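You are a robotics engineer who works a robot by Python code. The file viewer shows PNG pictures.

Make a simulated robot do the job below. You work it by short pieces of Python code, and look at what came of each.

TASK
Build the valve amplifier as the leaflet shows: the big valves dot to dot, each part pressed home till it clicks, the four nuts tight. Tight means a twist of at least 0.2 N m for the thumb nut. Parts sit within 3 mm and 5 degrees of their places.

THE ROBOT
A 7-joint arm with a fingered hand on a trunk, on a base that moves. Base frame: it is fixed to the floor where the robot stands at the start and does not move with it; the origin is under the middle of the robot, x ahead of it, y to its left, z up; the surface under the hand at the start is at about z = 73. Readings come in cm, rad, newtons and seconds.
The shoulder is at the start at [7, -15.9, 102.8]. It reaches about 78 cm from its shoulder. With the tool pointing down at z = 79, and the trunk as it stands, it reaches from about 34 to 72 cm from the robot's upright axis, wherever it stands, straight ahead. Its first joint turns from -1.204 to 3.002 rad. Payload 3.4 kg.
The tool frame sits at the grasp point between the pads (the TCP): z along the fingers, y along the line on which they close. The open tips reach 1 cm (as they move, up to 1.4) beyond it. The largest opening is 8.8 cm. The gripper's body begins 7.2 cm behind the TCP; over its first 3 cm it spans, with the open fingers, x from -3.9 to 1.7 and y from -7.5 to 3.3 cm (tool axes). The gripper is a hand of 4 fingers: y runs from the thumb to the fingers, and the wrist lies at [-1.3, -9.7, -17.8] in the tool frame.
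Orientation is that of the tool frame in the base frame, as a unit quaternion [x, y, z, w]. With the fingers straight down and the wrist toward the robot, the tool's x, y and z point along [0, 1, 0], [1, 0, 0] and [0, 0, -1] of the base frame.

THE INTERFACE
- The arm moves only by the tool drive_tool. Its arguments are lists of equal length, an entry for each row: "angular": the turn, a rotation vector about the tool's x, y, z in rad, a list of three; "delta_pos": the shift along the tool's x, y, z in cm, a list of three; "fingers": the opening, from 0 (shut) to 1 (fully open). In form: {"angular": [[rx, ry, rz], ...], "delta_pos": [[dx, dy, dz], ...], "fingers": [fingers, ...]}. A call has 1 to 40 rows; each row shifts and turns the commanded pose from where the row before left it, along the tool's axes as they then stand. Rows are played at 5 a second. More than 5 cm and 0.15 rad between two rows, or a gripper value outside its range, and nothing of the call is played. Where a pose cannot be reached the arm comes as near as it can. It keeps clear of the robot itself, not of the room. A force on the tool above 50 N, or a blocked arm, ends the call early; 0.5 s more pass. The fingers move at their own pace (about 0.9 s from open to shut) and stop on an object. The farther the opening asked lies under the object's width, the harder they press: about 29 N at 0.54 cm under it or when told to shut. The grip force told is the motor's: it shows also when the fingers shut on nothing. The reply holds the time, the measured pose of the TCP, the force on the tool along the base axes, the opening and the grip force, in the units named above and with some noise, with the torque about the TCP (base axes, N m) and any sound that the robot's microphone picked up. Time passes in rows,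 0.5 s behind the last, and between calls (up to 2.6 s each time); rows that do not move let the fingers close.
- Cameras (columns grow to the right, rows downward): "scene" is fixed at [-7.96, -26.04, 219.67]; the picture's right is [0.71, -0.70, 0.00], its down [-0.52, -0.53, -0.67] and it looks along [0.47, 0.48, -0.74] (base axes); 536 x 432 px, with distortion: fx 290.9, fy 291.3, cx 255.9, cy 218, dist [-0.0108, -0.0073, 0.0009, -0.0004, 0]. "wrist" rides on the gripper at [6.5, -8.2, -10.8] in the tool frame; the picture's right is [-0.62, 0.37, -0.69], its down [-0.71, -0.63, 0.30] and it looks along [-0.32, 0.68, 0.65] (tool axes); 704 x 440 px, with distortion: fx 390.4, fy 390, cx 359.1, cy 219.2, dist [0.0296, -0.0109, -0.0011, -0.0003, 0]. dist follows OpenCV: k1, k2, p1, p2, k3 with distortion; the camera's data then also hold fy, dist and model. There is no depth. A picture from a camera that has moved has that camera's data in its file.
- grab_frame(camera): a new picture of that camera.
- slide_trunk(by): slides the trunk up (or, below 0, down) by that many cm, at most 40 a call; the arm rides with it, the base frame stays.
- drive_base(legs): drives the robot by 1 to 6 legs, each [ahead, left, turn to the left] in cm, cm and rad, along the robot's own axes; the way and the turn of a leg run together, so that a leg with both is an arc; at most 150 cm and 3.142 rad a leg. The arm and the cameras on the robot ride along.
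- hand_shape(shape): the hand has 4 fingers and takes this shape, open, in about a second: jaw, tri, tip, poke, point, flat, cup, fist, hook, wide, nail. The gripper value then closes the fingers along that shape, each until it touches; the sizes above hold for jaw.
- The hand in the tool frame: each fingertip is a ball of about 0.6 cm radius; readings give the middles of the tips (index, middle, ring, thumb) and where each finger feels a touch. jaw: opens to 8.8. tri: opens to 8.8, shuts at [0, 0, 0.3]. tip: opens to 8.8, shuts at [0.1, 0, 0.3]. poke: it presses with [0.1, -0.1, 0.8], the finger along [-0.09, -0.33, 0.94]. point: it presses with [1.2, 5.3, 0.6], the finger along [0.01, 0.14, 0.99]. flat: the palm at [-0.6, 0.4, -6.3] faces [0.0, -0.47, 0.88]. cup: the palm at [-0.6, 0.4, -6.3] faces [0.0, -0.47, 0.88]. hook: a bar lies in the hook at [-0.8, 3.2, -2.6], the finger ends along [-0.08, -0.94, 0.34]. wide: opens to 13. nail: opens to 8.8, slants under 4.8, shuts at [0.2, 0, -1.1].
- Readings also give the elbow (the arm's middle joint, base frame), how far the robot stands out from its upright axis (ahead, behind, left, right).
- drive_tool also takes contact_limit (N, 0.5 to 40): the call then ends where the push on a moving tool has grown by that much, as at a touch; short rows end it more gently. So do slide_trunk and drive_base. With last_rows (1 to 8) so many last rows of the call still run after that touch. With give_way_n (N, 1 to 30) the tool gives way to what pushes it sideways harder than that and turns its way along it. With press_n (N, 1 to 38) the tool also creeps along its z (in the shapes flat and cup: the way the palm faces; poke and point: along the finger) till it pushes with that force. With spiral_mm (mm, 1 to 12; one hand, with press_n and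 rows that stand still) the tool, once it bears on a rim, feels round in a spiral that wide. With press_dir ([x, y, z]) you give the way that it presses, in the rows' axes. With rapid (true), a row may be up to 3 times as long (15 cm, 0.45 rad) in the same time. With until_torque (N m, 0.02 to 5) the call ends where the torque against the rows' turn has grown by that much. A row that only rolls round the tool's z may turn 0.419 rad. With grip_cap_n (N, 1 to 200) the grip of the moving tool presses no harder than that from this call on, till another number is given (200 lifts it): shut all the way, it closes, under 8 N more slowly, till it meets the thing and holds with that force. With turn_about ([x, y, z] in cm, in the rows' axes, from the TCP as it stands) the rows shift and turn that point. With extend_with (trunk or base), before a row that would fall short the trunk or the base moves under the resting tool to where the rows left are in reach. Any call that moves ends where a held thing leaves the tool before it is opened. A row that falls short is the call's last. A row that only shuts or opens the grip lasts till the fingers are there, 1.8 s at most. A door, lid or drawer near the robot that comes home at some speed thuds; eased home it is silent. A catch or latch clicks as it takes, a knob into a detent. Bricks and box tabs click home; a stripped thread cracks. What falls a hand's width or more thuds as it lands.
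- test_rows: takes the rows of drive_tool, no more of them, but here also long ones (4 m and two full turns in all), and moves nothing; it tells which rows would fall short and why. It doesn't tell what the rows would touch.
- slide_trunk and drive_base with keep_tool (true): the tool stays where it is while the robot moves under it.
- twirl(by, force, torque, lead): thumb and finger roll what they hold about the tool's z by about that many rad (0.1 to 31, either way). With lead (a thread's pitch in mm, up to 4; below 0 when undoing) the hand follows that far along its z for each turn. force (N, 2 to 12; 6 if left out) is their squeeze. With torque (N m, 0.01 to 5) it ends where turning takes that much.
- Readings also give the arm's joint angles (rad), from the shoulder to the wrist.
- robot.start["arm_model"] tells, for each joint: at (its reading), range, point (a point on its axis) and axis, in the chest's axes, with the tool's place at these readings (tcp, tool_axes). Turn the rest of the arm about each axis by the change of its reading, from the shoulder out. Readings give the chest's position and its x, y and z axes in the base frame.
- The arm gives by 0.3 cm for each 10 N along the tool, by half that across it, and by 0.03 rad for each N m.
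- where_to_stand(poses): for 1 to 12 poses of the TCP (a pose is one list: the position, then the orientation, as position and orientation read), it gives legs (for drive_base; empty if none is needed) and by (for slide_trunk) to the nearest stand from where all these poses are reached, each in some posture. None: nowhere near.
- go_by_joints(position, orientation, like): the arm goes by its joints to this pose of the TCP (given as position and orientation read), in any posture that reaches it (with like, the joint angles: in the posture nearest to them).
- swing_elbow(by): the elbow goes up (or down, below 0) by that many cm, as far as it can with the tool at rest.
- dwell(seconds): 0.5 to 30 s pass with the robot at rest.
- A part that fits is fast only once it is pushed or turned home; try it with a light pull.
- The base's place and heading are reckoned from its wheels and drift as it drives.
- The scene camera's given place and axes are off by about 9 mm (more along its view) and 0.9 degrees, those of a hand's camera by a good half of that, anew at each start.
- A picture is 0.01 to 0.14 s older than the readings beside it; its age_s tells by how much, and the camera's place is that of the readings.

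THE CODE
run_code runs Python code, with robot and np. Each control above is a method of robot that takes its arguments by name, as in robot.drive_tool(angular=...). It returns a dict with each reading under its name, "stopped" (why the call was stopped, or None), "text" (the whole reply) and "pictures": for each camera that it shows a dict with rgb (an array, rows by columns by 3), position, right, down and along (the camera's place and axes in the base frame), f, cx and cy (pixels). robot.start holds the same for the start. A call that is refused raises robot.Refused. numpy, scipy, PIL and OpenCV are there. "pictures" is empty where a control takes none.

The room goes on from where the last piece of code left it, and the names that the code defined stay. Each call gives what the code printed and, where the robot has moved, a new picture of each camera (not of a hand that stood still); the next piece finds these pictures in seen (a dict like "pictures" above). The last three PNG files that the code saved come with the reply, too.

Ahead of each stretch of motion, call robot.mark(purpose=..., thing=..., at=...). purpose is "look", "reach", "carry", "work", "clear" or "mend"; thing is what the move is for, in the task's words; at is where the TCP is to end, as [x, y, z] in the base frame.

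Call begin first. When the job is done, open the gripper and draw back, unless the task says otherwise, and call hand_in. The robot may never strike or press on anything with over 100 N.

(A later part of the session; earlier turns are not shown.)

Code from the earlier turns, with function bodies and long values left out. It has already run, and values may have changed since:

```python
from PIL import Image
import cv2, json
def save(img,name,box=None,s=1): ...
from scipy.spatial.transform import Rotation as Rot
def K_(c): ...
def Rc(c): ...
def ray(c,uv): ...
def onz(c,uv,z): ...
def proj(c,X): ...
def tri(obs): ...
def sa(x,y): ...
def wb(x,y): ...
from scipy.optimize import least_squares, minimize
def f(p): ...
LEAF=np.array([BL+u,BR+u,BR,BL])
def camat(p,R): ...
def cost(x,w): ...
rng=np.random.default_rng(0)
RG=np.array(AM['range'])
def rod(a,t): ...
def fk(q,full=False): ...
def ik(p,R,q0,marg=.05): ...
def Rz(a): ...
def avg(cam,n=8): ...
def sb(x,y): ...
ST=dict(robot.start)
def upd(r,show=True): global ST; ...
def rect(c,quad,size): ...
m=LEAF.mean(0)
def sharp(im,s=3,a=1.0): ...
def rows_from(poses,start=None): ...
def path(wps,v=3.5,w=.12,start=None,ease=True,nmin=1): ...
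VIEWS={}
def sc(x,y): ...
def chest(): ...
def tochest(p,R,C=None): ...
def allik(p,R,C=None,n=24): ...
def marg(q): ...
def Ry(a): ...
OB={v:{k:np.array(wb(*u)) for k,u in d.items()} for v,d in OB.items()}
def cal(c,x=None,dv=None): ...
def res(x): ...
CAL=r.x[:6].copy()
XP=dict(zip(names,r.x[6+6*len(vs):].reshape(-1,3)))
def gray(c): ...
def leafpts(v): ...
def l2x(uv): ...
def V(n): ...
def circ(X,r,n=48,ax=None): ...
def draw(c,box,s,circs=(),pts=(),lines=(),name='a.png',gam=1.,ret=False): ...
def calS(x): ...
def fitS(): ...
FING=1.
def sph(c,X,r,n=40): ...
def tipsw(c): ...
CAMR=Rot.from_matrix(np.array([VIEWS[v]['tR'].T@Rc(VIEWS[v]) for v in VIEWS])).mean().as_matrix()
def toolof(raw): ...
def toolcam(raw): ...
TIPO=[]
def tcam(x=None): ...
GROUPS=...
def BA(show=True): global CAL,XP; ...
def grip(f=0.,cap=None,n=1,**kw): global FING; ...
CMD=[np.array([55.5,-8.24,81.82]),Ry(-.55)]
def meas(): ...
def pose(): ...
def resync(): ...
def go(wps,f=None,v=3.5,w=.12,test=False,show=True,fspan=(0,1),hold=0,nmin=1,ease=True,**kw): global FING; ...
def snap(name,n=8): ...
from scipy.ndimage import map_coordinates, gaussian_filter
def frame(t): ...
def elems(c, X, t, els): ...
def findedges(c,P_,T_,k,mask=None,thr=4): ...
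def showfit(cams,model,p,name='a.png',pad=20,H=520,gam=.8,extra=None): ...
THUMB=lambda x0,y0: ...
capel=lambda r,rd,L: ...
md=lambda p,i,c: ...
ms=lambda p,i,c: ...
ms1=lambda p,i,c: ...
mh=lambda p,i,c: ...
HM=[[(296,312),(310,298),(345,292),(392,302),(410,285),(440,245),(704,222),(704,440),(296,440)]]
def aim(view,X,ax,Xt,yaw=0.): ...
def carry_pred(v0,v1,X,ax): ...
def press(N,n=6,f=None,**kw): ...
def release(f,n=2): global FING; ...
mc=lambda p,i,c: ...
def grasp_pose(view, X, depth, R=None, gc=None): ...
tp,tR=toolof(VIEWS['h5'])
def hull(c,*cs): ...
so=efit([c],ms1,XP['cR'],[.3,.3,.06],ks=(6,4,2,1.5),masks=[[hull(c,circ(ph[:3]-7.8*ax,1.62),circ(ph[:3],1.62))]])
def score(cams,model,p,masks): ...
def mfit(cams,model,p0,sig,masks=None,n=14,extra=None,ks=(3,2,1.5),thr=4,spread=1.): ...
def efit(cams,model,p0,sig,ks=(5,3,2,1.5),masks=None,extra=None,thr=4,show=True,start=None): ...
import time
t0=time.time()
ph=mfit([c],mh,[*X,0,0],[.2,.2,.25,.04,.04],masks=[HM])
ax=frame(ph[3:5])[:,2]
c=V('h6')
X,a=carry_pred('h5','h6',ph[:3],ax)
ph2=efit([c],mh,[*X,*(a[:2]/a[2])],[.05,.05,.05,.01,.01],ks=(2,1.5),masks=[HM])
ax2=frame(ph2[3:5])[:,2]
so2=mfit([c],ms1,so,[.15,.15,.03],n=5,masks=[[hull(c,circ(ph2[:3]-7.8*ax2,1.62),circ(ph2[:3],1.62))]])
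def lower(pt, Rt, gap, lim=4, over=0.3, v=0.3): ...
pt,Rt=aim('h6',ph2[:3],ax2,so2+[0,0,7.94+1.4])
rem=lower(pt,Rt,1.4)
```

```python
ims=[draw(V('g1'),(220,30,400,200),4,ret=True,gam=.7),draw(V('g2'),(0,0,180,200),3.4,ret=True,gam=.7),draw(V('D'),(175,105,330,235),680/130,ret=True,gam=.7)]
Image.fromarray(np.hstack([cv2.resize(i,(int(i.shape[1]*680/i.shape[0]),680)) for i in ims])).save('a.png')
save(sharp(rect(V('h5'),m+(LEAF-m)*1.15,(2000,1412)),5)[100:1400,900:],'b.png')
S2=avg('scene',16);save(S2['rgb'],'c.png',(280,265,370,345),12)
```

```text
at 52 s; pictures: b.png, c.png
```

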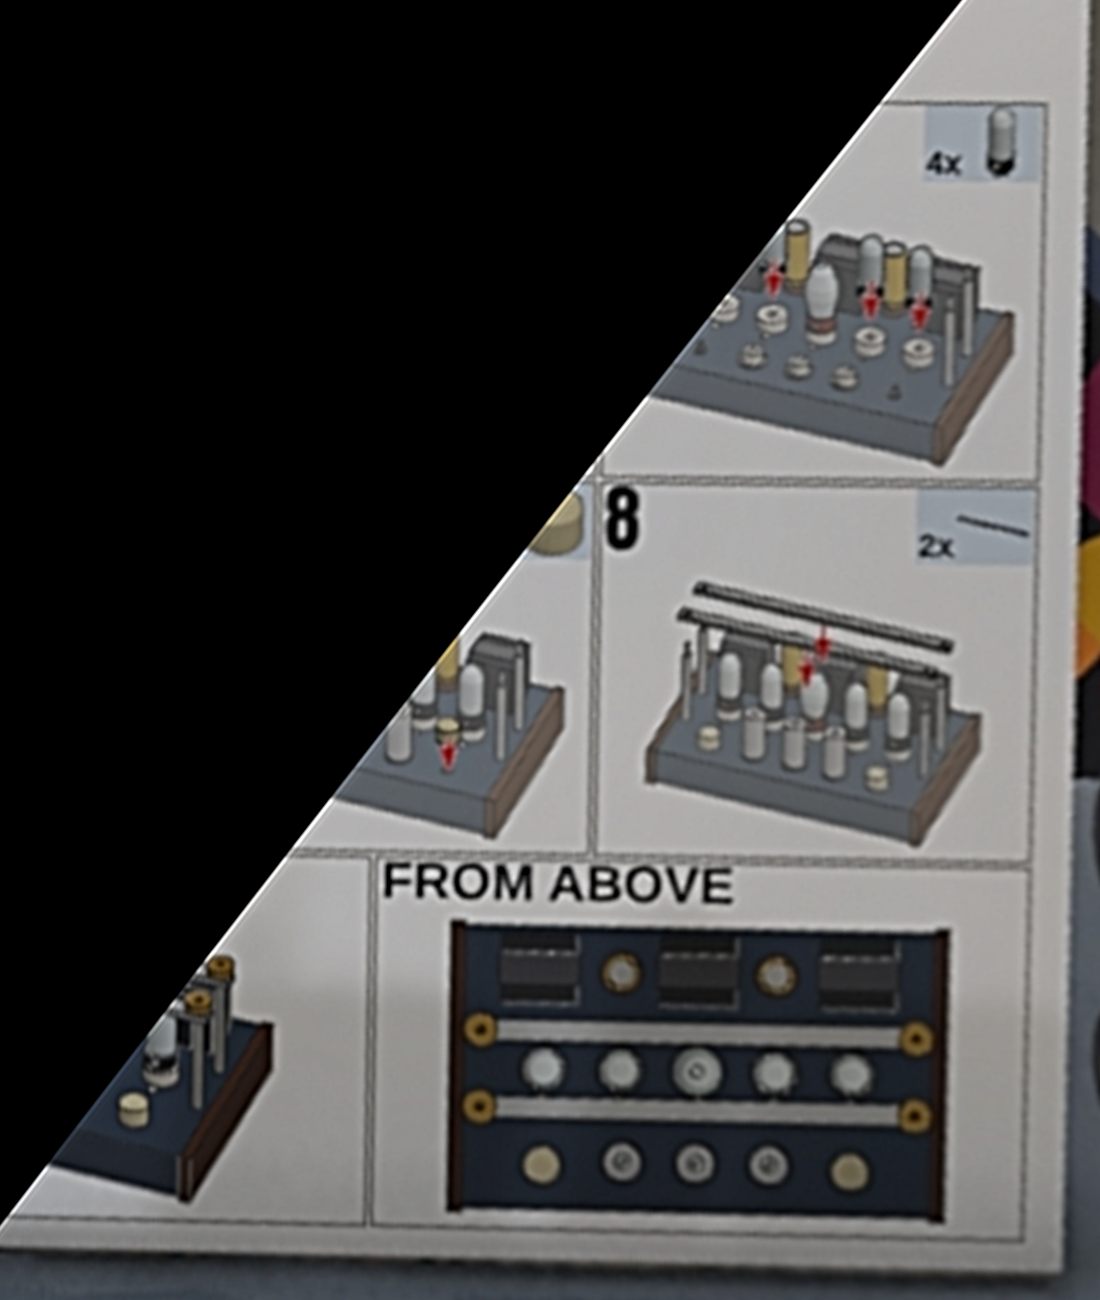

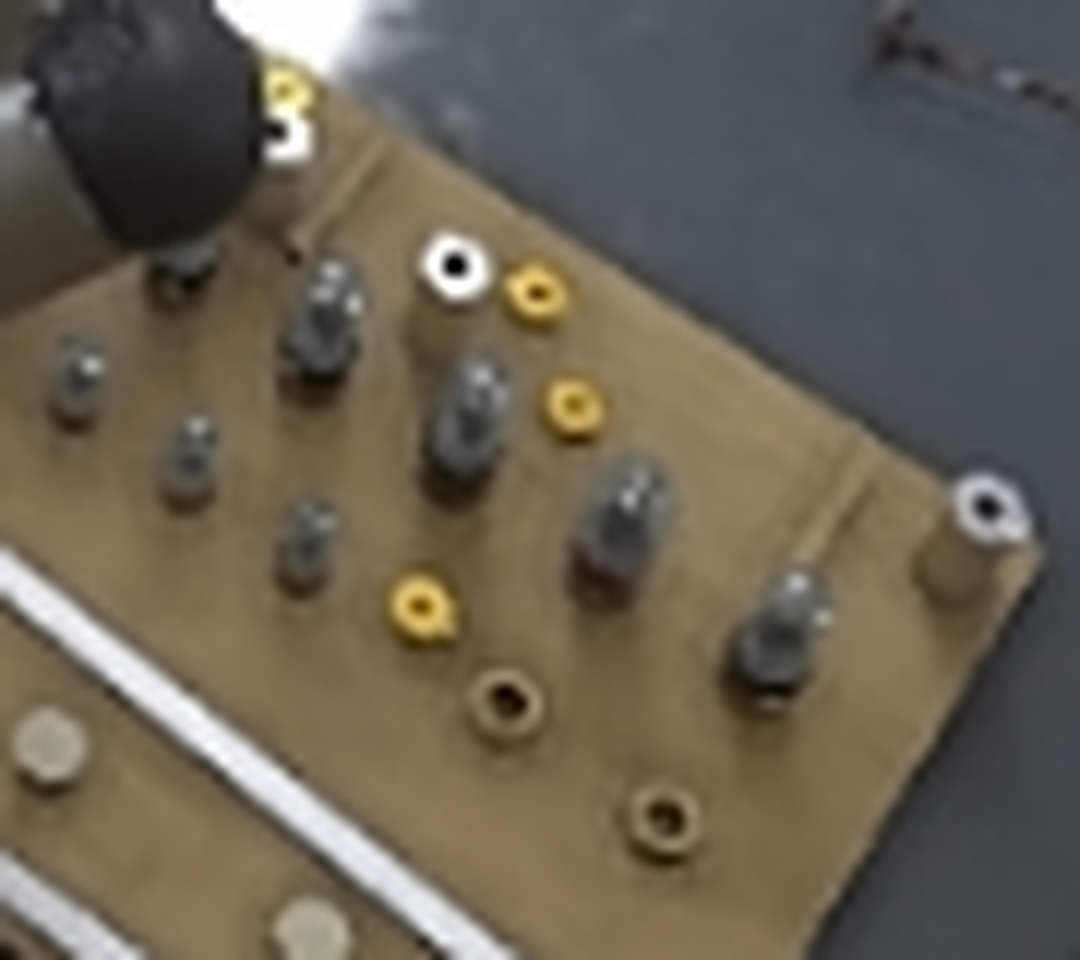

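View /workdir/runs/start0/a.png

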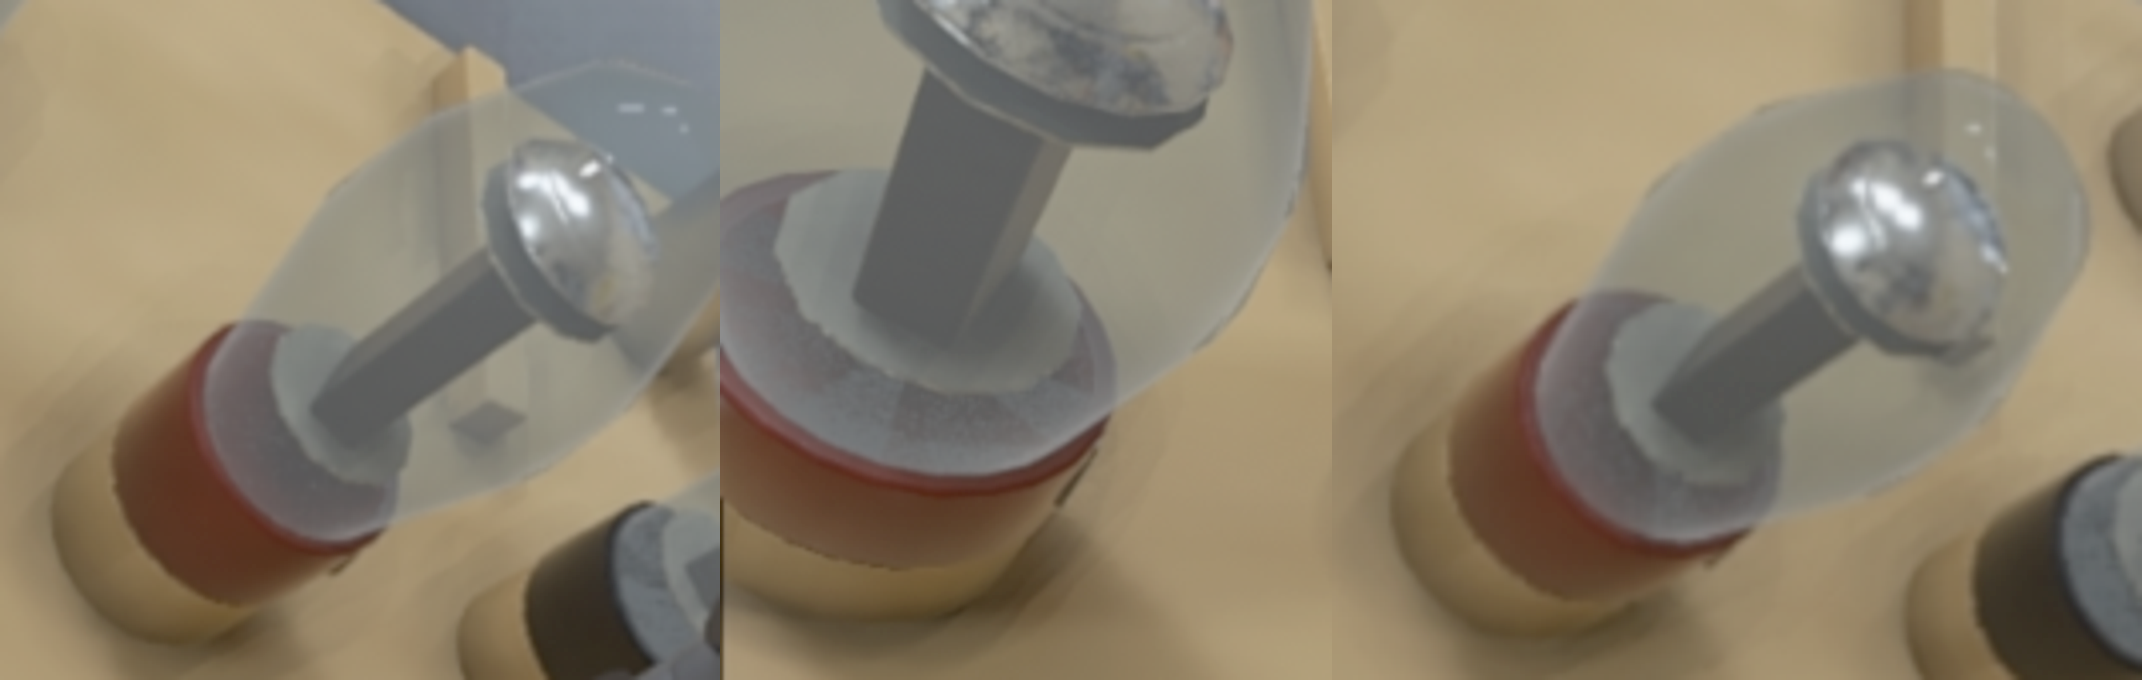

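```python
def montage(ims,name,H=600):
    Image.fromarray(np.hstack([cv2.resize(i,(int(i.shape[1]*H/i.shape[0]),H),interpolation=cv2.INTER_CUBIC) for i in ims])).save(name)
VB={}
for n,obs in dict(v1=[('W0',(500,427)),('B',(549,558))],v2=[('W0',(590,508)),('B',(684,633)),('C',(322,338))],v3=[('W0',(665,580)),('C',(541,391)),('D',(247,175))],vr=[('W0',(736,641)),('C',(692,427)),('D',(569,301)),('E',(120,198)),('g1',(728,176))],v5=[('B',(950,779)),('E',(502,260)),('g2',(652,142))]).items():
    VB[n],e=tri([(V(v),wb(*u)) for v,u in obs]);print(n,VB[n],e)
def ov(v,n,rb=1.65,hs=(74.8,76.06,78.3,80,82,84),pad=15,s=5):
    c=V(v);cs=[circ([*VB[n][:2],h],rb) for h in hs];u=proj(c,np.concatenate(cs));return draw(c,(*(u.min(0)-pad),*(u.max(0)+pad)),s,cs,ret=True,gam=.75)
montage([ov('D','v3'),ov('g2','v5'),ov('g1','vr')],'d.png',700)
```

```text
v1 [61.86 14.2  83.17] [array([-0.3,  0.1]), array([ 0.3, -0.2])]
v2 [62.24  6.97 83.56] [array([-0.4, -0.4]), array([ 0.2, -0. ]), array([1.1, 0.5])]
v3 [62.99 -0.41 83.25] [array([ 0.9, -0.4]), array([-0.9,  0.5]), array([-0.6,  1.8])]
vr [63.66 -7.75 83.3 ] [array([1.3, 0.8]), array([-1.5, -0.4]), array([0.5, 1. ]), array([-2.9, -1.2]), array([-1.1, -0.1])]
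v5 [ 64.39 -15.1   83.22] [array([0.5, 0.1]), array([ 0.3, -0.9]), array([-2. ,  1.6])]
at 52 s; pictures: none, as the robot has not moved
```

View /workdir/runs/start0/d.png

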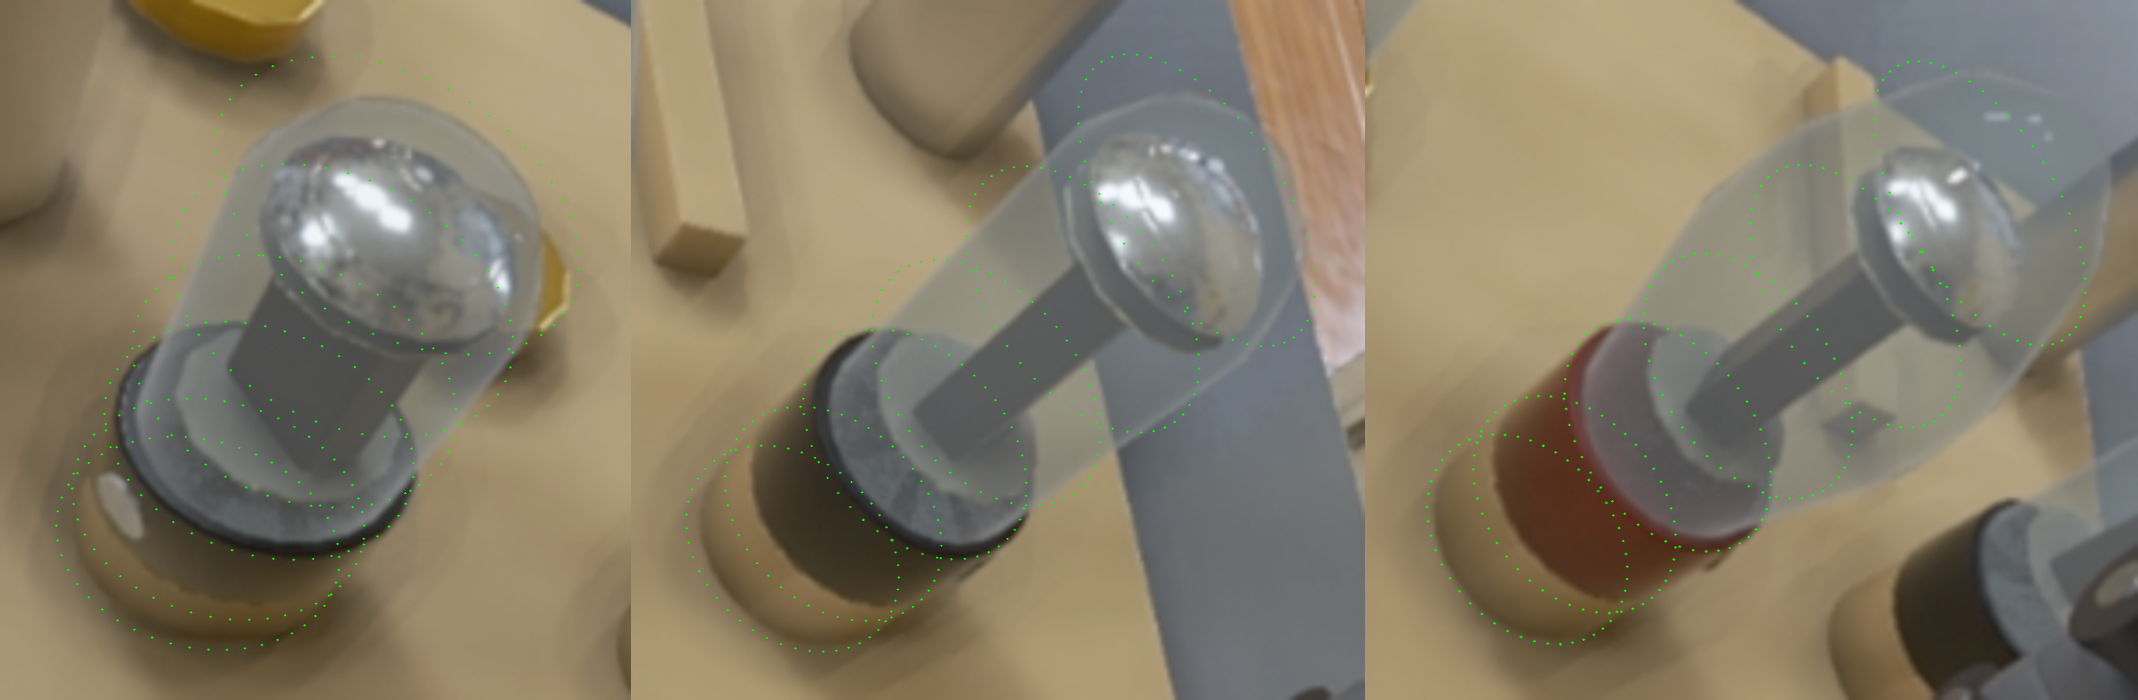

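```python
def dome(h0,r,hh,n=3,t0=0.1,t1=1.0):
    ts=np.linspace(t0,t1,n+1);return [('s',h0+hh*np.sin(a),r*np.cos(a),h0+hh*np.sin(b),r*np.cos(b),2) for a,b in zip(ts[:-1],ts[1:])]
def silpts(c,X,t,prof):
    return elems(c,X,t,prof)
def vel(rb,hb,rg,hg,base=True):
    return [('c',0,rb,(-1.1,1.1)),('s',.3,rb,hb-.2,rb,5),('c',hb,rb-.12,(-1.1,1.1)),('s',hb+.9,rg,hg,rg,12)]
def sphere_out(c,X,r,ax,n=14,half=1.2):
    d=X-c['position'];D=np.linalg.norm(d);d/=D;u=ax-d*(ax@d);u/=np.linalg.norm(u);w=np.cross(d,u)
    a=np.linspace(-half,half,n);rr=r*np.sqrt(1-(r/D)**2)
    return X-d*r*r/D+rr*(np.cos(a)[:,None]*u+np.sin(a)[:,None]*w),-np.sin(a)[:,None]*u+np.cos(a)[:,None]*w
def vmodel(c,X,t,sh):
    P_,T_=elems(c,X,t,vel(*sh[:4]));ax=frame(t)[:,2];a,b=sphere_out(c,X+ax*sh[4],sh[2],ax);return np.r_[P_,a],np.r_[T_,b]
items=[('D','v3'),('C','v3'),('g2','v5'),('E','v5'),('C','v2'),('B','v1')]
cams=[V(v) for v,n in items]
mv=lambda p,i,c:vmodel(c,np.r_[VB[items[i][1]][:2],76.35]+p[5+3*i:8+3*i],(0,0),p[:5])
pv=efit(cams,mv,[1.6,2.0,1.45,6.2,6.5]+[0]*18,[.06,.15,.06,.001,.3]+[.12]*18,ks=(4,3,2,1.5,1.5),thr=2)
def showfit(cams,model,p,name='a.png',pad=20,H=520,gam=.8,extra=None,rows=1):
    ims=[]
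    for i,c in enumerate(cams):
        P_=model(p,i,c)[0];u=proj(c,P_);lo=np.floor(u.min(0)-pad);hi=np.ceil(u.max(0)+pad);s=H/(hi[1]-lo[1])
        im=draw(c,(*lo,*hi),s,[P_]+(extra or []),ret=True,gam=gam);ims.append(cv2.resize(im,(im.shape[1],H)))
    k=int(np.ceil(len(ims)/rows));rs=[np.hstack(ims[j*k:(j+1)*k]) for j in range(rows)];w=max(r.shape[1] for r in rs)
    Image.fromarray(np.vstack([np.pad(r,((0,0),(0,w-r.shape[1]),(0,0))) for r in rs])).save(name)
showfit(cams,mv,pv,pad=8,rows=2)
```

```text
fit [1.55, 1.895, 1.451, 6.2, 6.148, 0.067, -0.085, -0.002, 0.059, 0.015, -0.002, -0.089, -0.01, 0.245, -0.006, -0.139, -0.093, 0.098, -0.057, 0.051, -0.069, 0.082, -0.072] sd [0.005, 0.009, 0.003, 0.001, 0.015, 0.02, 0.005, 0.037, 0.024, 0.025, 0.053, 0.017, 0.017, 0.029, 0.018, 0.019, 0.04, 0.024, 0.013, 0.056, 0.026, 0.023, 0.058] n [87, 87, 86, 87, 79, 87] med px 0.3
at 52 s; pictures: a.png
```

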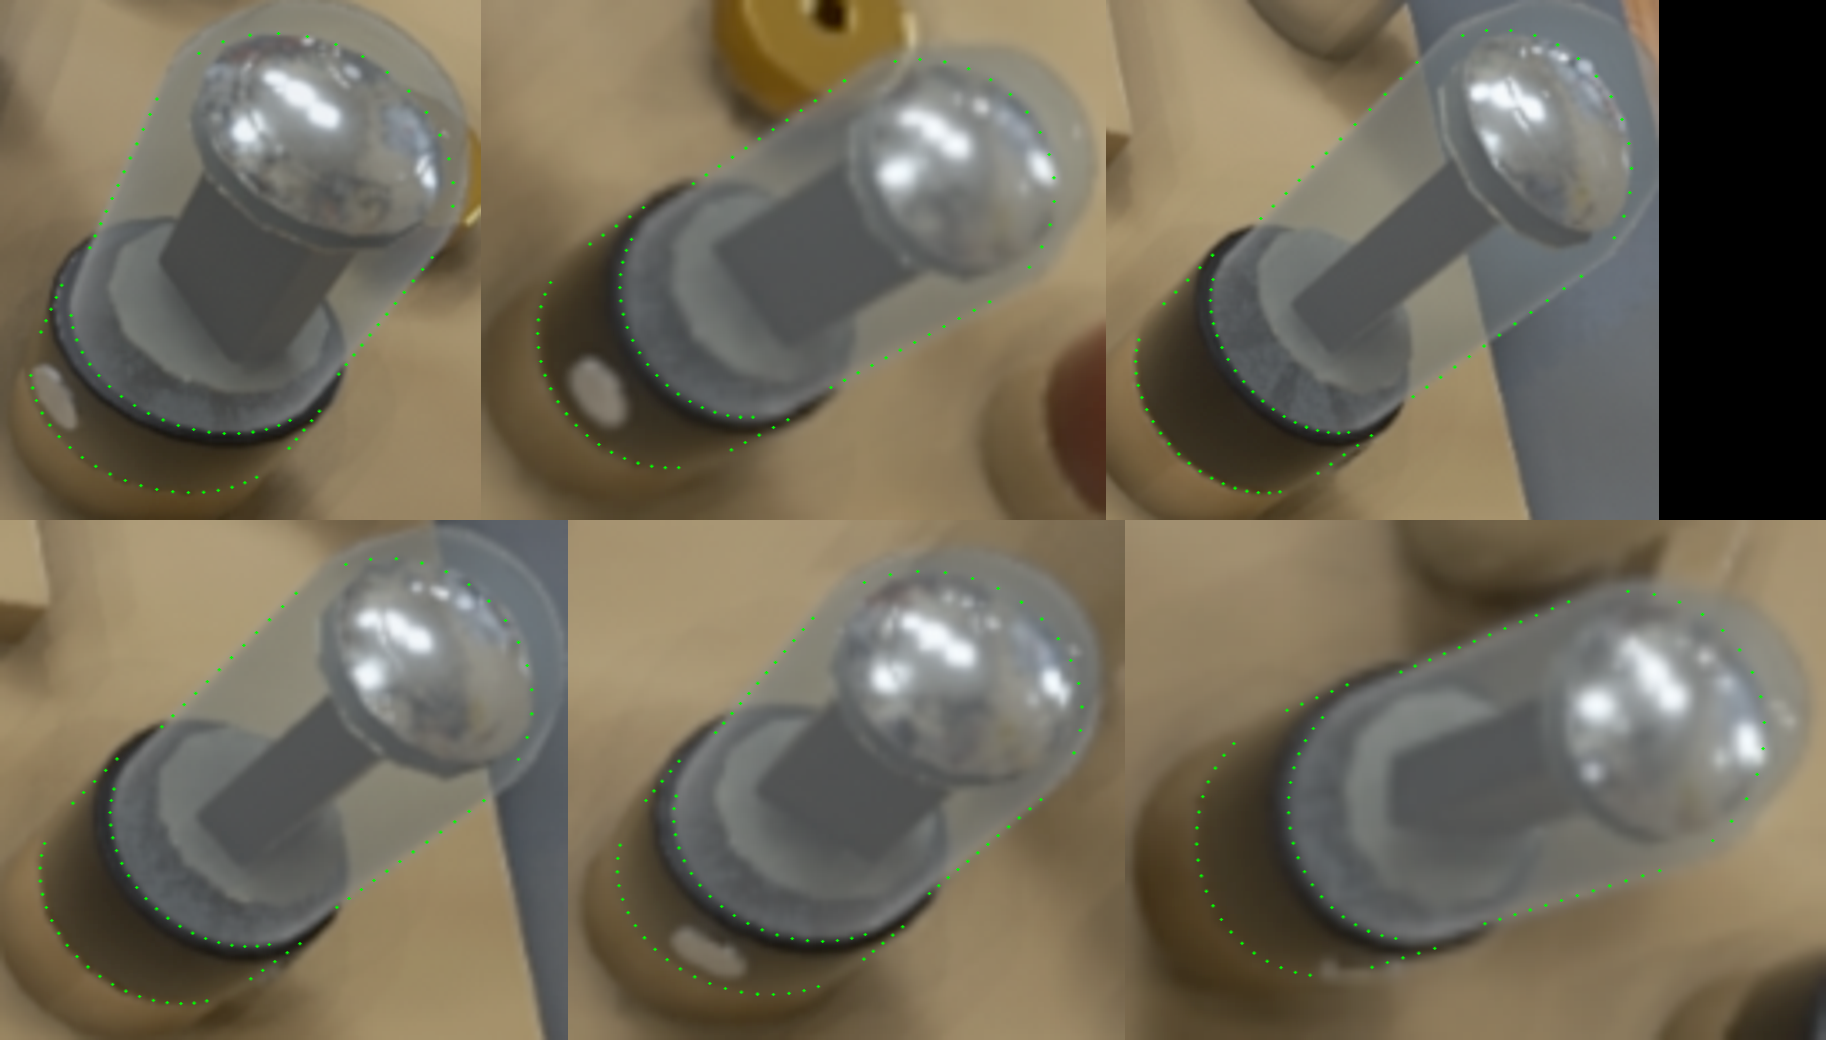

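```python
pv=efit(cams,mv,[1.58,1.9,1.45,6.2,6.7]+[0]*18,[.06,.15,.06,.001,.2]+[.12]*18,ks=(2.5,2,1.5,1.5),thr=2,start=np.r_[1.58,1.9,1.45,6.2,6.7,pv[5:]])
showfit(cams,mv,pv,pad=8,rows=2,H=420)
def dotaz(c,X,ax,uv,r=1.63):
    d=ray(c,uv);o=c['position']-X;dp=d-ax*(d@ax);op=o-ax*(o@ax)
    A=dp@dp;B=op@dp;disc=B*B-A*(op@op-r*r);s=(-B-np.sqrt(max(disc,0)))/A
    q=o+s*d;h=q@ax;q=q-h*ax
    return np.degrees(np.arctan2(q[1],q[0]))%360,h
Z=np.array([0,0,1.])
for i,uv in [(0,(96,325)),(1,(429,459)),(4,(229,441))]:
    print(items[i],dotaz(cams[i],np.r_[VB[items[i][1]][:2],76.35]+pv[5+3*i:8+3*i],Z,wb(*uv)))
for v,n,uv in [('W0','v1',(443,478)),('W0','v2',(517,541)),('W0','v3',(593,597)),('B','v2',(581,671)),('g1','v3',(172,182))]:
    print(v,n,dotaz(V(v),np.r_[VB[n][:2],76.35],Z,wb(*uv)))
def rmodel(c,X,t,sh):
    rb,hb,r1,h1,r2,h2,r3,h3=sh
    P_,T_=elems(c,X,t,[('c',0,rb,(-1.1,1.1)),('s',.3,rb,hb-.2,rb,5),('c',hb,rb-.12,(-1.1,1.1)),('s',hb+.5,1.45+(r1-1.45)*.5/(h1-hb),h1-.3,r1-(r1-1.45)*.3/(h1-hb),7),('s',h1+.2,r1+(r2-r1)*.2/(h2-h1),h2-.2,r2-(r2-r1)*.2/(h2-h1),6)])
    ax=frame(t)[:,2];a,b=sphere_out(c,X+ax*h3,r3,ax,half=.9);return np.r_[P_,a],np.r_[T_,b]
rc=[V(v) for v in ('g1','D','C')]
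mr=lambda p,i,c:rmodel(c,np.r_[VB['vr'][:2],76.35]+p[8+3*i:11+3*i],(0,0),p[:8])
pr_=efit(rc,mr,[pv[0],pv[1],2.1,4.6,1.95,6.3,1.5,7.4]+[0]*9,[.01,.02,.1,.2,.1,.2,.15,.3]+[.12]*9,ks=(4,3,2,1.5,1.5),thr=1.5)
showfit(rc,mr,pr_,'b.png',pad=12,H=600)
```

```text
fit [1.558, 1.903, 1.447, 6.2, 6.891, 0.07, -0.089, 0.006, 0.036, 0.036, 0.07, -0.005, -0.1, 0.095, -0.015, -0.13, -0.057, 0.127, -0.066, -0.011, -0.096, 0.099, 0.017] sd [0.005, 0.009, 0.003, 0.001, 0.015, 0.019, 0.004, 0.034, 0.024, 0.025, 0.051, 0.015, 0.016, 0.026, 0.017, 0.017, 0.035, 0.023, 0.012, 0.05, 0.025, 0.022, 0.056] n [86, 88, 86, 88, 83, 87] med px 0.3
('D', 'v3') (np.float64(132.5386879089279), np.float64(0.8458985997676152))
('C', 'v3') (np.float64(135.38586722436634), np.float64(0.9610805718077238))
('C', 'v2') (np.float64(158.2401914653137), np.float64(1.0470829524416772))
W0 v1 (np.float64(201.32431872150204), np.float64(0.956357344328417))
W0 v2 (np.float64(163.19605922503447), np.float64(1.1608027804735102))
W0 v3 (np.float64(137.53369967225404), np.float64(1.0049541694461794))
B v2 (np.float64(153.27530226002702), np.float64(1.2574984243772747))
g1 v3 (np.float64(134.90507344864207), np.float64(1.1005842363921872))
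fit [1.567, 1.899, 1.971, 4.982, 1.886, 6.283, 1.489, 7.366, 0.009, -0.051, 0.011, 0.08, -0.07, -0.04, -0.023, 0.027, 0.087] sd [0.005, 0.009, 0.009, 0.055, 0.014, 0.132, 0.032, 0.049, 0.023, 0.018, 0.031, 0.022, 0.017, 0.04, 0.024, 0.037, 0.05] n [86, 90, 89] med px 0.22
at 52 s; pictures: a.png
```

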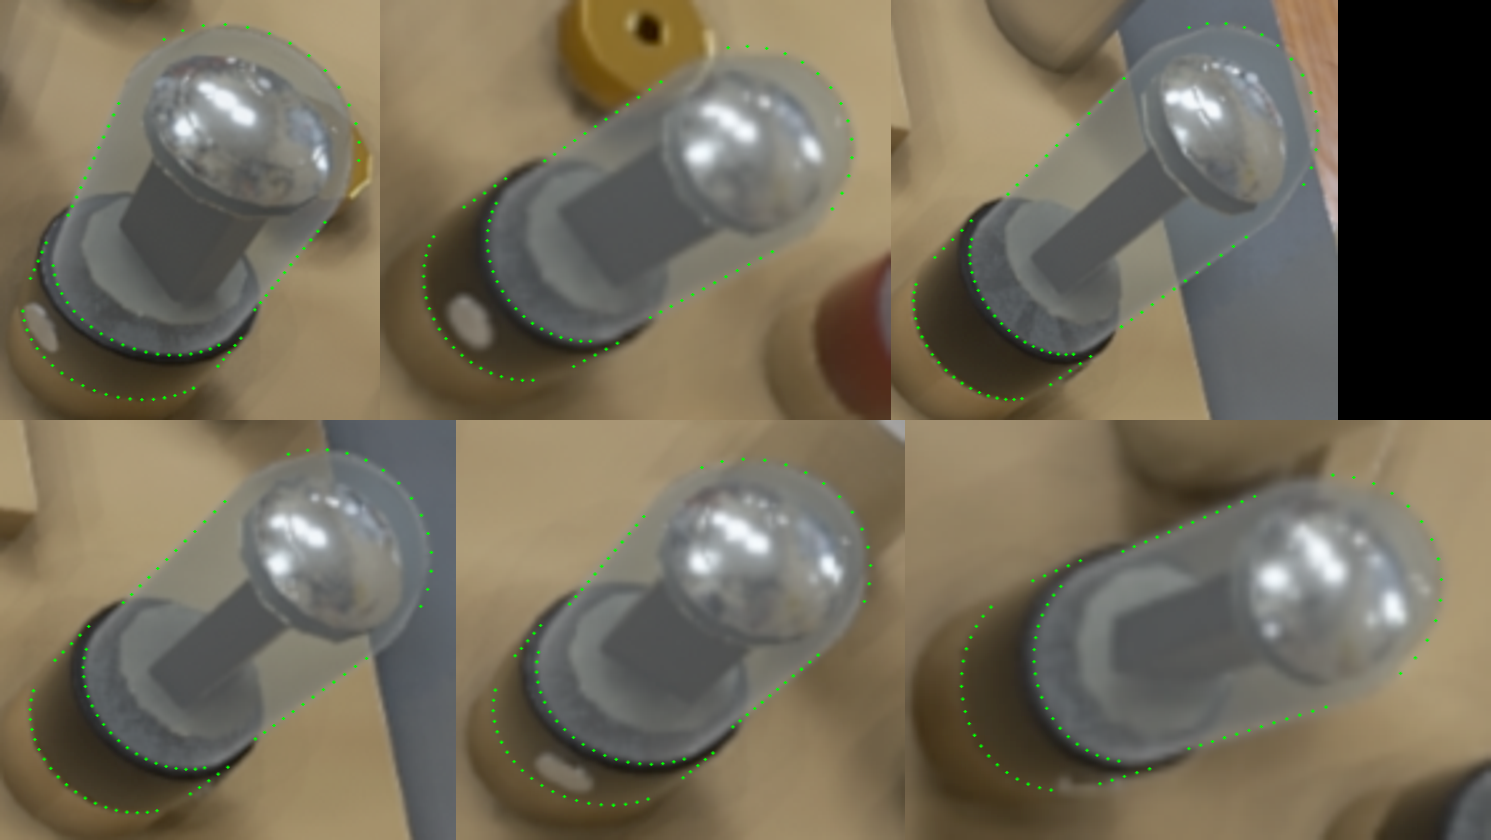

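View /workdir/runs/start0/b.png

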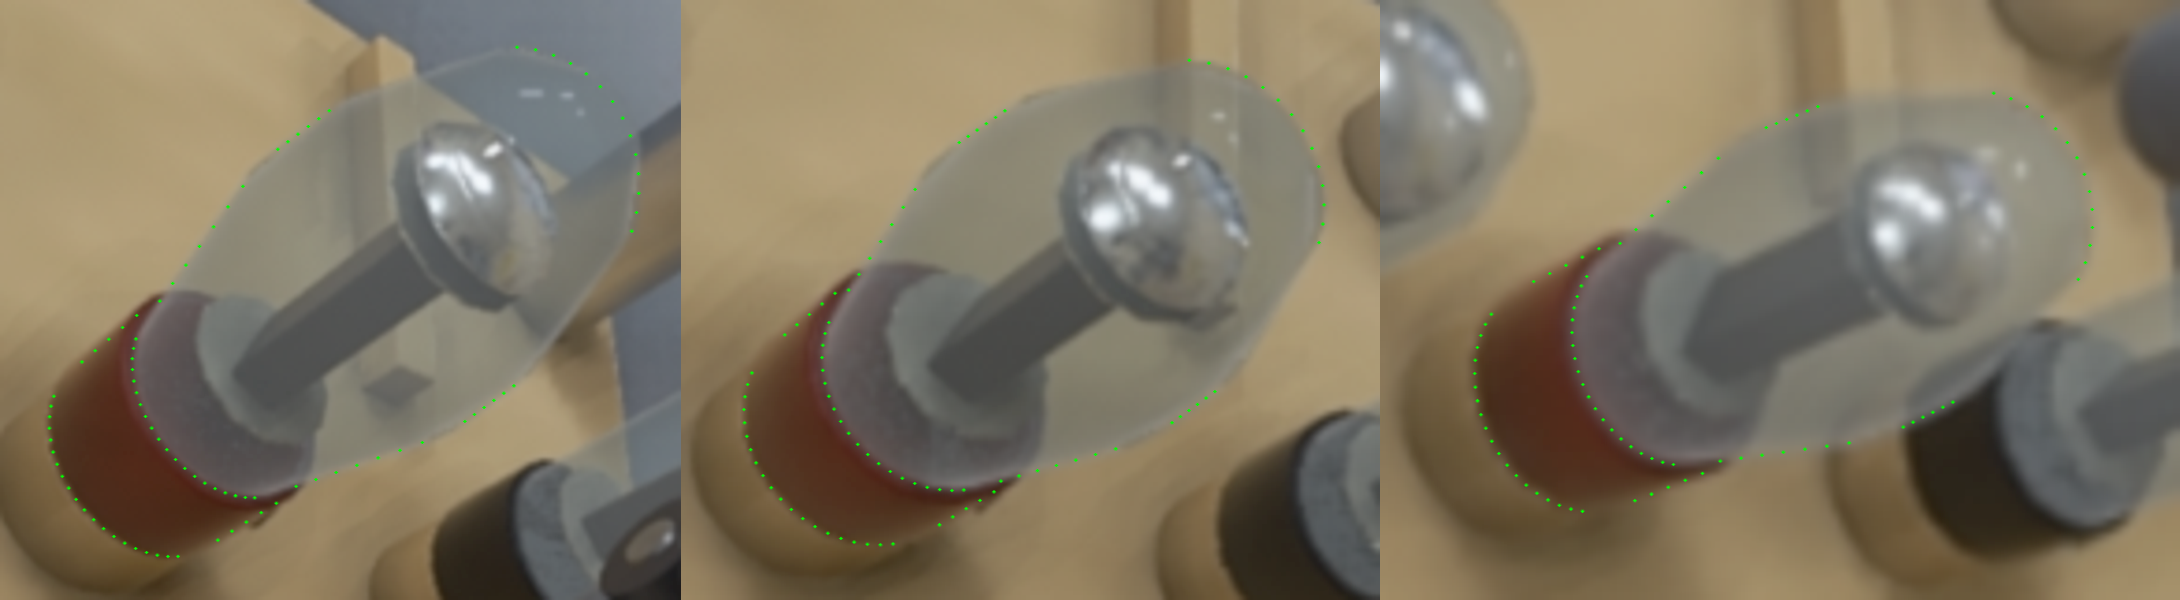

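```python
def bestik(p,R,q0,C=None):
    pc,Rc_=tochest(p,R,C)
    def f(q):
        a,b=fk(q);return np.r_[3*(a-pc),60*Rot.from_matrix(b@Rc_.T).as_rotvec(),.6*np.exp(-3*(q-RG[:,0])),.6*np.exp(-3*(RG[:,1]-q)),.01*(q-q0)]
    r=least_squares(f,np.clip(q0,RG[:,0]+1e-3,RG[:,1]-1e-3),bounds=(RG[:,0],RG[:,1]),max_nfev=80)
    return r.x,np.linalg.norm(r.fun[:6])
c_,M_=chest()
for n,p,q in [('vr',(63.7,-7.8,82),np.array([2.3,1.9,1.,2.,.9,1.3,-2.3])),('vr flip',(63.7,-7.8,82),np.array([1.63,1.65,1.34,2.13,-2.05,-.88,.66])),('vr high',(63.7,-7.8,82),np.array([2.5,.15,-.54,2.13,-1.13,.52,.77]))]:
    for y in (-.6,-.3,0,.3,.6,.9):
        q,e_=bestik(p,Ry(y),q);print(n,y,q,round(e_,2),round(marg(q),2),c_+M_@fk(q,True)[2][3])
q=np.array(ST['joint angles'])
for y in (0,-.4,-.8,-1.2):
    q,e_=bestik((59.5,39.9,88.3),Ry(y),q);print('s3',y,q,round(e_,2),round(marg(q),2),c_+M_@fk(q,True)[2][3])
```

```text
vr -0.6 [ 1.67  1.63  1.38  1.86  1.01  1.09 -2.15] 0.0 0.65 [ 26.    -7.48 102.15]
vr -0.3 [ 1.42  1.67  1.62  1.81  1.23  0.9  -2.56] 0.0 0.44 [ 24.88  -7.52 102.7 ]
vr 0 [ 0.65  1.72  2.3   1.74  1.56  0.73 -3.  ] 1.9 0.0 [ 25.1   -7.38 105.33]
vr 0.3 [ 0.21  1.88  2.57  1.85  1.53  0.48 -3.  ] 15.25 0.0 [ 25.68  -6.51 109.95]
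vr 0.6 [-0.7   2.51  2.54  1.41  0.83 -0.92 -1.99] 0.01 0.02 [ 40.53   2.88 117.51]
vr 0.9 [-0.87  2.53  2.53  1.22  0.84 -1.2  -2.16] 0.01 0.03 [ 43.03   3.42 115.07]
vr flip -0.6 [ 1.64  1.63  1.41  1.86 -2.13 -1.09  0.99] 0.0 0.65 [ 26.01  -7.48 102.2 ]
vr flip -0.3 [ 1.66  1.67  1.4   1.81 -1.93 -0.92  0.57] 0.0 0.7 [ 24.82  -7.51 102.07]
vr flip 0 [ 1.69  1.68  1.38  1.71 -1.63 -0.85  0.06] 0.0 0.8 [ 24.77  -7.51 101.99]
vr flip 0.3 [ 1.71  1.64  1.36  1.57 -1.31 -0.9  -0.46] 0.0 0.93 [ 25.87  -7.49 102.09]
vr flip 0.6 [ 1.73  1.56  1.32  1.41 -1.06 -1.03 -0.9 ] 0.0 0.97 [ 28.01  -7.31 102.35]
vr flip 0.9 [ 1.84  1.44  1.16  1.22 -0.87 -1.21 -1.28] 0.0 0.8 [ 31.05  -6.77 103.09]
vr high -0.6 [ 2.41  0.19 -0.7   1.86 -1.29  0.3   1.44] 0.0 0.56 [ 44.5   13.73 121.23]
vr high -0.3 [ 2.36  0.21 -0.78  1.81 -1.42  0.57  1.33] 0.0 0.61 [ 45.17  13.   120.2 ]
vr high 0 [ 2.3   0.25 -0.84  1.71 -1.55  0.81  1.21] 0.0 0.65 [ 45.81  11.76 118.8 ]
vr high 0.3 [ 2.24  0.32 -0.86  1.57 -1.69  1.02  1.09] 0.0 0.72 [ 46.12  10.03 117.3 ]
vr high 0.6 [ 2.21  0.4  -0.83  1.41 -1.86  1.17  0.99] 0.0 0.76 [ 45.89   7.88 115.87]
vr high 0.9 [ 2.16  0.49 -0.77  1.22 -2.05  1.32  0.89] 0.0 0.68 [ 45.67   5.93 114.09]
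s3 0 [ 2.16  0.44  1.16  2.2   1.27  1.26 -1.32] 0.0 0.32 [ 47.27  11.24 116.37]
s3 -0.4 [ 2.25  0.25  1.1   2.09  1.47  1.38 -0.98] 0.0 0.43 [ 47.01  16.34 119.05]
s3 -0.8 [ 2.29  0.1   1.06  1.93  1.72  1.48 -0.72] 0.0 0.5 [ 46.74  20.58 119.93]
s3 -1.2 [ 2.28 -0.02  1.01  1.74  1.95  1.58 -0.5 ] 0.0 0.38 [ 46.81  23.64 119.57]
at 52 s; pictures: none, as the robot has not moved
```

```python
HANDPTS=np.array([[0,0,1],[0,4,1],[0,-4,1],[-3.9,-7.5,-9],[1.7,3.3,-9],[-3.9,3.3,-9],[6.5,-8.2,-10.8],[8.5,-10,-12],[-1.3,-9.7,-17.8]])
def simj(qa,qb):
    c_,M_=chest()
    for s in np.linspace(0,1,9):
        p,R,pts,_=fk(qa+(qb-qa)*s,True);W=c_+(p+HANDPTS@R.T)@M_.T
        print(round(s,2),'tcp',c_+M_@p,'zaxis',R[:,2],'lowest',W[np.argmin(W[:,2])],'wrist',c_+M_@pts[5],'elbow',c_+M_@pts[3])
qa,_=ik(*tochest((66,30,102),Ry(.1)),np.array(ST['joint angles']));print(qa)
qb,e_=bestik((63,-8,95),Ry(.75),np.array([1.78,1.5,1.25,1.3,-.95,-1.1,-1.1]));print(qb,e_)
simj(qa,qb)
```

```text
[ 2.37  0.77  1.22  1.95  1.61  1.25 -2.07]
[ 2.05  1.48  1.38  1.27 -1.1  -1.47 -0.91] 0.0008064787273125138
0.0 tcp [ 66.  30. 102.] zaxis [-0. -0. -1.] lowest [ 62.02  29.6  101.  ] wrist [ 56.49  27.77 119.78] elbow [ 40.77   3.07 117.49]
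0.12 tcp [ 74.49  29.22 109.13] zaxis [ 0.4   0.24 -0.89] lowest [ 71.24  29.38 106.6 ] wrist [ 58.8   23.39 120.61] elbow [ 40.15   1.23 115.78]
0.25 tcp [ 78.86  26.48 116.81] zaxis [ 0.66  0.39 -0.64] lowest [ 76.72  26.95 113.32] wrist [ 60.68  18.46 120.91] elbow [ 39.3   -0.47 114.05]
0.38 tcp [ 79.55  23.17 122.01] zaxis [ 0.77  0.48 -0.42] lowest [ 78.45  23.53 118.05] wrist [ 61.99  13.1  120.68] elbow [ 38.22  -2.   112.32]
0.5 tcp [ 78.31  19.94 122.87] zaxis [ 0.77  0.54 -0.35] lowest [ 61.32  18.5  117.81] wrist [ 62.62   7.42 119.92] elbow [ 36.94  -3.37 110.61]
0.62 tcp [ 76.65  16.08 119.04] zaxis [ 0.71  0.54 -0.45] lowest [ 60.07  11.75 114.3 ] wrist [ 62.48   1.56 118.68] elbow [ 35.45  -4.56 108.97]
0.75 tcp [ 74.57  10.22 111.63] zaxis [ 0.6   0.43 -0.67] lowest [ 73.81   8.17 108.13] wrist [ 61.49  -4.32 117.02] elbow [ 33.77  -5.55 107.4 ]
0.88 tcp [ 70.58   1.79 102.76] zaxis [ 0.38  0.22 -0.9 ] lowest [ 68.8   -0.95 100.23] wrist [ 59.59 -10.07 115.03] elbow [ 31.91  -6.35 105.94]
1.0 tcp [63. -8. 95.] zaxis [-0. -0. -1.] lowest [ 60.08 -10.73  94.  ] wrist [ 56.77 -15.53 112.78] elbow [ 29.91  -6.94 104.6 ]
at 52 s; pictures: none, as the robot has not moved
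```

```python
robot.mark(purpose='clear',thing='capacitor',at=[66,30,103])
def release(f,lift=0.):
    # ease the push first, then open
    global FING
    R=pose()[1];rows=[(R.T@[0,0,lift]).tolist(),[0,0,0]] if lift else [[0,0,0]]
    r=robot.drive_tool(angular=[[0,0,0]]*len(rows),delta_pos=rows,fingers=[FING]*(len(rows)-1)+[f]);FING=f;upd(r);resync();return r
release(.68,lift=.55)
p,R=pose()
go([(p+[0,0,5],R),((66.5,31,103),Ry(.1))],v=4)
robot.mark(purpose='reach',thing='red-based big valve',at=[63.7,-7.8,82])
qb,e_=bestik((62.5,-8.5,98),Ry(.7),qb)
try:
    r=upd(robot.go_by_joints(position=[62.5,-8.5,98],orientation=Rot.from_matrix(Ry(.7)).as_quat().tolist(),like=qb.tolist()));print(r['joint angles'],r['elbow']);CMD[0],CMD[1]=np.array([62.5,-8.5,98]),Ry(.7);snap('F')
except robot.Refused as e: print('refused',e)
```

```text
clock=53.0 position=[67.95, 34.87, 87.0] contact_force=[0.0, -0.1, 0.8] wrist_torque=[0.0, 0.0, 0.02] width=6.17 grasp_force=0.1 | stopped: None
   > joints allow a turn about the tool's z of: [5.76, -0.698]
clock=54.9 position=[66.37, 30.75, 103.23] contact_force=[-0.1, 0.0, -0.6] wrist_torque=[0.0, 0.0, -0.01] width=6.21 grasp_force=0.2 | stopped: None
   > joints allow a turn about the tool's z of: [2.269, -0.698]
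   err [-0.13 -0.25  0.23] [-0.26  0.23 -0.22] q [2.417, 0.726, 1.183, 1.899, 1.665, 1.241, -2.091]
clock=58.8 position=[62.5, -8.5, 97.9] contact_force=[-0.6, -0.3, 0.0] wrist_torque=[-0.01, -0.02, 0.0] width=6.21 grasp_force=0.0 | stopped: None
[2.295, 1.464, 1.211, 1.255, -1.112, -1.517, -0.841] [29.85, -6.78, 105.38]
at 59 s; pictures: scene, wrist
```

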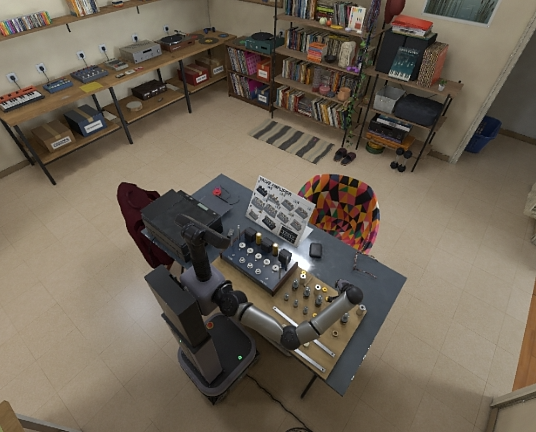

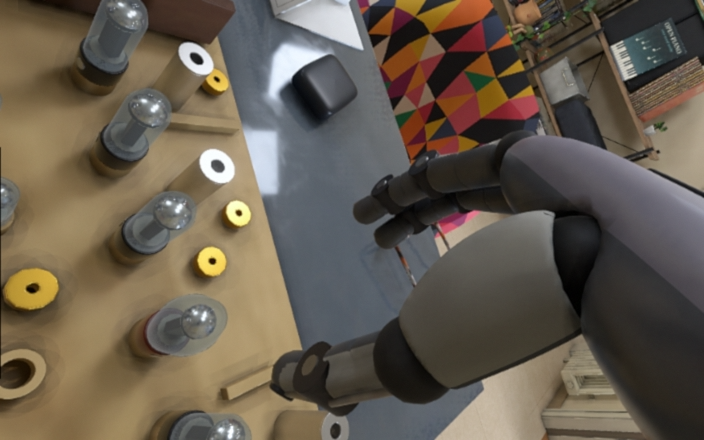

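```python
def blob(c,uv,r=4):
    g=cv2.cvtColor(c['rgb'],cv2.COLOR_RGB2GRAY).astype(float);u=np.array(uv,float)
    for _ in range(4):
        yy,xx=np.mgrid[max(0,int(u[1]-r-1)):min(440,int(u[1]+r+3)),max(0,int(u[0]-r-1)):min(704,int(u[0]+r+3))];d=np.hypot(xx-u[0],yy-u[1]);v=g[yy,xx]
        hi=np.median(v[(d>r-1)&(d<r+1)]);lo=np.percentile(v[d<r],5);w=np.clip(((hi*.7+lo*.3)-v)/(.4*(hi-lo)),0,1)*(d<r)
        u=np.array([(w*xx).sum(),(w*yy).sum()])/w.sum()
    return u
cF=VIEWS['F']
OB['F']={k:blob(cF,u,r) for k,(u,r) in dict(n1=((217,80),5),n2=((238,213),5),n3=((212,261),6),n4=((32,288),8),can1=((197,59),9),can2=((217,166),9),can3=((337,429),8)).items()};print(OB['F'])
OB['g1']={'n4':blob(VIEWS['g1'],(159,257),12),'can3':blob(VIEWS['g1'],(447,65),8)}
OB['E']={'can3':blob(VIEWS['E'],(267,12),11)}
import inspect
def BA(show=True,tipw=2.5):
    global CAL,XP
    names=sorted({k for d in OB.values() for k in d if sum(k in e for e in OB.values())>1});vs=list(OB)
    X0={k:tri([(cal(VIEWS[v]),d[k]) for v,d in OB.items() if k in d])[0] for k in names}
    def res(x):
        out=[x[:3]/.35,x[3:6]/.007];n=6+6*len(vs);X=dict(zip(names,x[n:].reshape(-1,3)))
        for i,v in enumerate(vs):
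            dv=x[6+6*i:12+6*i];out.append(dv/(np.array([.8,.8,.15,.003,.003,.01]) if v=='W0' else np.array([.09,.09,.09,.002,.002,.002])))
            c=cal(VIEWS[v],x[:6],dv);ks=[k for k in OB[v] if k in X]
            out.append(((proj(c,[X[k] for k in ks])-[OB[v][k] for k in ks])/.4).ravel())
        for grp in GROUPS:
            z=np.array([X[k][2] for k in grp if k in X])
            if len(z)>1: out.append((z-z.mean())/.02)
        c=tcam(x[:6]);out.append(((proj(c,[t[0] for t in TIPO])-[t[1] for t in TIPO])/np.array([t[2] for t in TIPO])[:,None]/tipw).ravel())
        return np.concatenate(out)
    r=least_squares(res,np.r_[CAL,np.zeros(6*len(vs)),np.concatenate([X0[k] for k in names])],loss='soft_l1',f_scale=2,max_nfev=20)
    cov=np.linalg.inv(r.jac.T@r.jac)
    print(round(r.cost,1),len(r.fun),r.x[:3],r.x[3:6]*57.3,np.sqrt(np.diag(cov))[:3],np.sqrt(np.diag(cov))[3:6]*57.3,'tool-frame shift',CAMR@r.x[:3])
    CAL=r.x[:6].copy();XP=dict(zip(names,r.x[6+6*len(vs):].reshape(-1,3)))
    for i,v in enumerate(vs):
        VIEWS[v]['dv']=r.x[6+6*i:12+6*i];c=cal(VIEWS[v])
        e={k:np.round(proj(c,XP[k])-OB[v][k],1) for k in OB[v] if k in XP and np.linalg.norm(proj(c,XP[k])-OB[v][k])>.8}
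        print(v,r.x[6+6*i:9+6*i],r.x[9+6*i:12+6*i]*57.3,e)
    if show: print({k:XP[k].round(2).tolist() for k in names if k[0]!='L'})
CALold=CAL.copy();BA()
```

```text
{'n1': array([216.37,  78.85]), 'n2': array([238.44, 212.53]), 'n3': array([211.98, 260.71]), 'n4': array([ 32.28, 287.89]), 'can1': array([196.1 ,  58.19]), 'can2': array([217.3 , 165.64]), 'can3': array([334.98, 430.53])}
40.0 277 [-0.17  0.57  0.61] [ 0.18  0.18 -0.69] [0.08 0.07 0.13] [0.11 0.13 0.13] tool-frame shift [-0.5  -0.    0.69]
W1 [ 0.02 -0.05  0.03] [-0.06 -0.06  0.08] {}
A [0.04 0.14 0.01] [ 0.04 -0.16 -0.05] {}
B [-0.07 -0.13 -0.  ] [-0.04 -0.01 -0.05] {}
C [ 0.01 -0.01 -0.09] [ 0.05 -0.07 -0.04] {}
W0 [0.03 0.02 0.07] [-0.17  0.31  0.14] {'lBR': array([-1. ,  0.5]), 'n3': array([1.4, 0.3])}
D [0.01 0.01 0.04] [ 0.01  0.06 -0.01] {}
F [-0.02  0.04  0.02] [0.02 0.02 0.11] {}
g1 [-0.02 -0.01 -0.06] [ 0.03  0.05 -0.  ] {}
E [0.02 0.02 0.01] [ 0.   -0.02  0.02] {}
{'cL': [66.88, 46.5, 81.47], 'cR': [67.95, 34.31, 81.48], 'can1': [67.79, 13.67, 80.85], 'can2': [67.98, 3.82, 80.85], 'can3': [74.45, -18.83, 80.85], 'cap1': [55.73, -8.56, 83.56], 'd3': [57.27, 39.47, 80.25], 'd4': [57.8, 33.37, 80.25], 'd5': [58.33, 27.31, 80.25], 'lBR': [84.72, 31.07, 73.49], 'n1': [72.69, 16.39, 75.37], 'n2': [72.52, 1.67, 75.36], 'n3': [69.07, -2.89, 75.38], 'n4': [56.9, -3.6, 75.38], 'pB': [63.96, 22.84, 93.58], 'pF': [57.88, 22.27, 93.65], 's1': [58.64, 51.82, 81.91], 's2': [59.09, 45.75, 81.92], 's3': [59.68, 39.71, 81.91], 's4': [60.2, 33.62, 81.91], 's5': [60.72, 27.52, 81.91], 't3': [52.82, 33.32, 81.79]}
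at 59 s; pictures: none, as the robot has not moved
```

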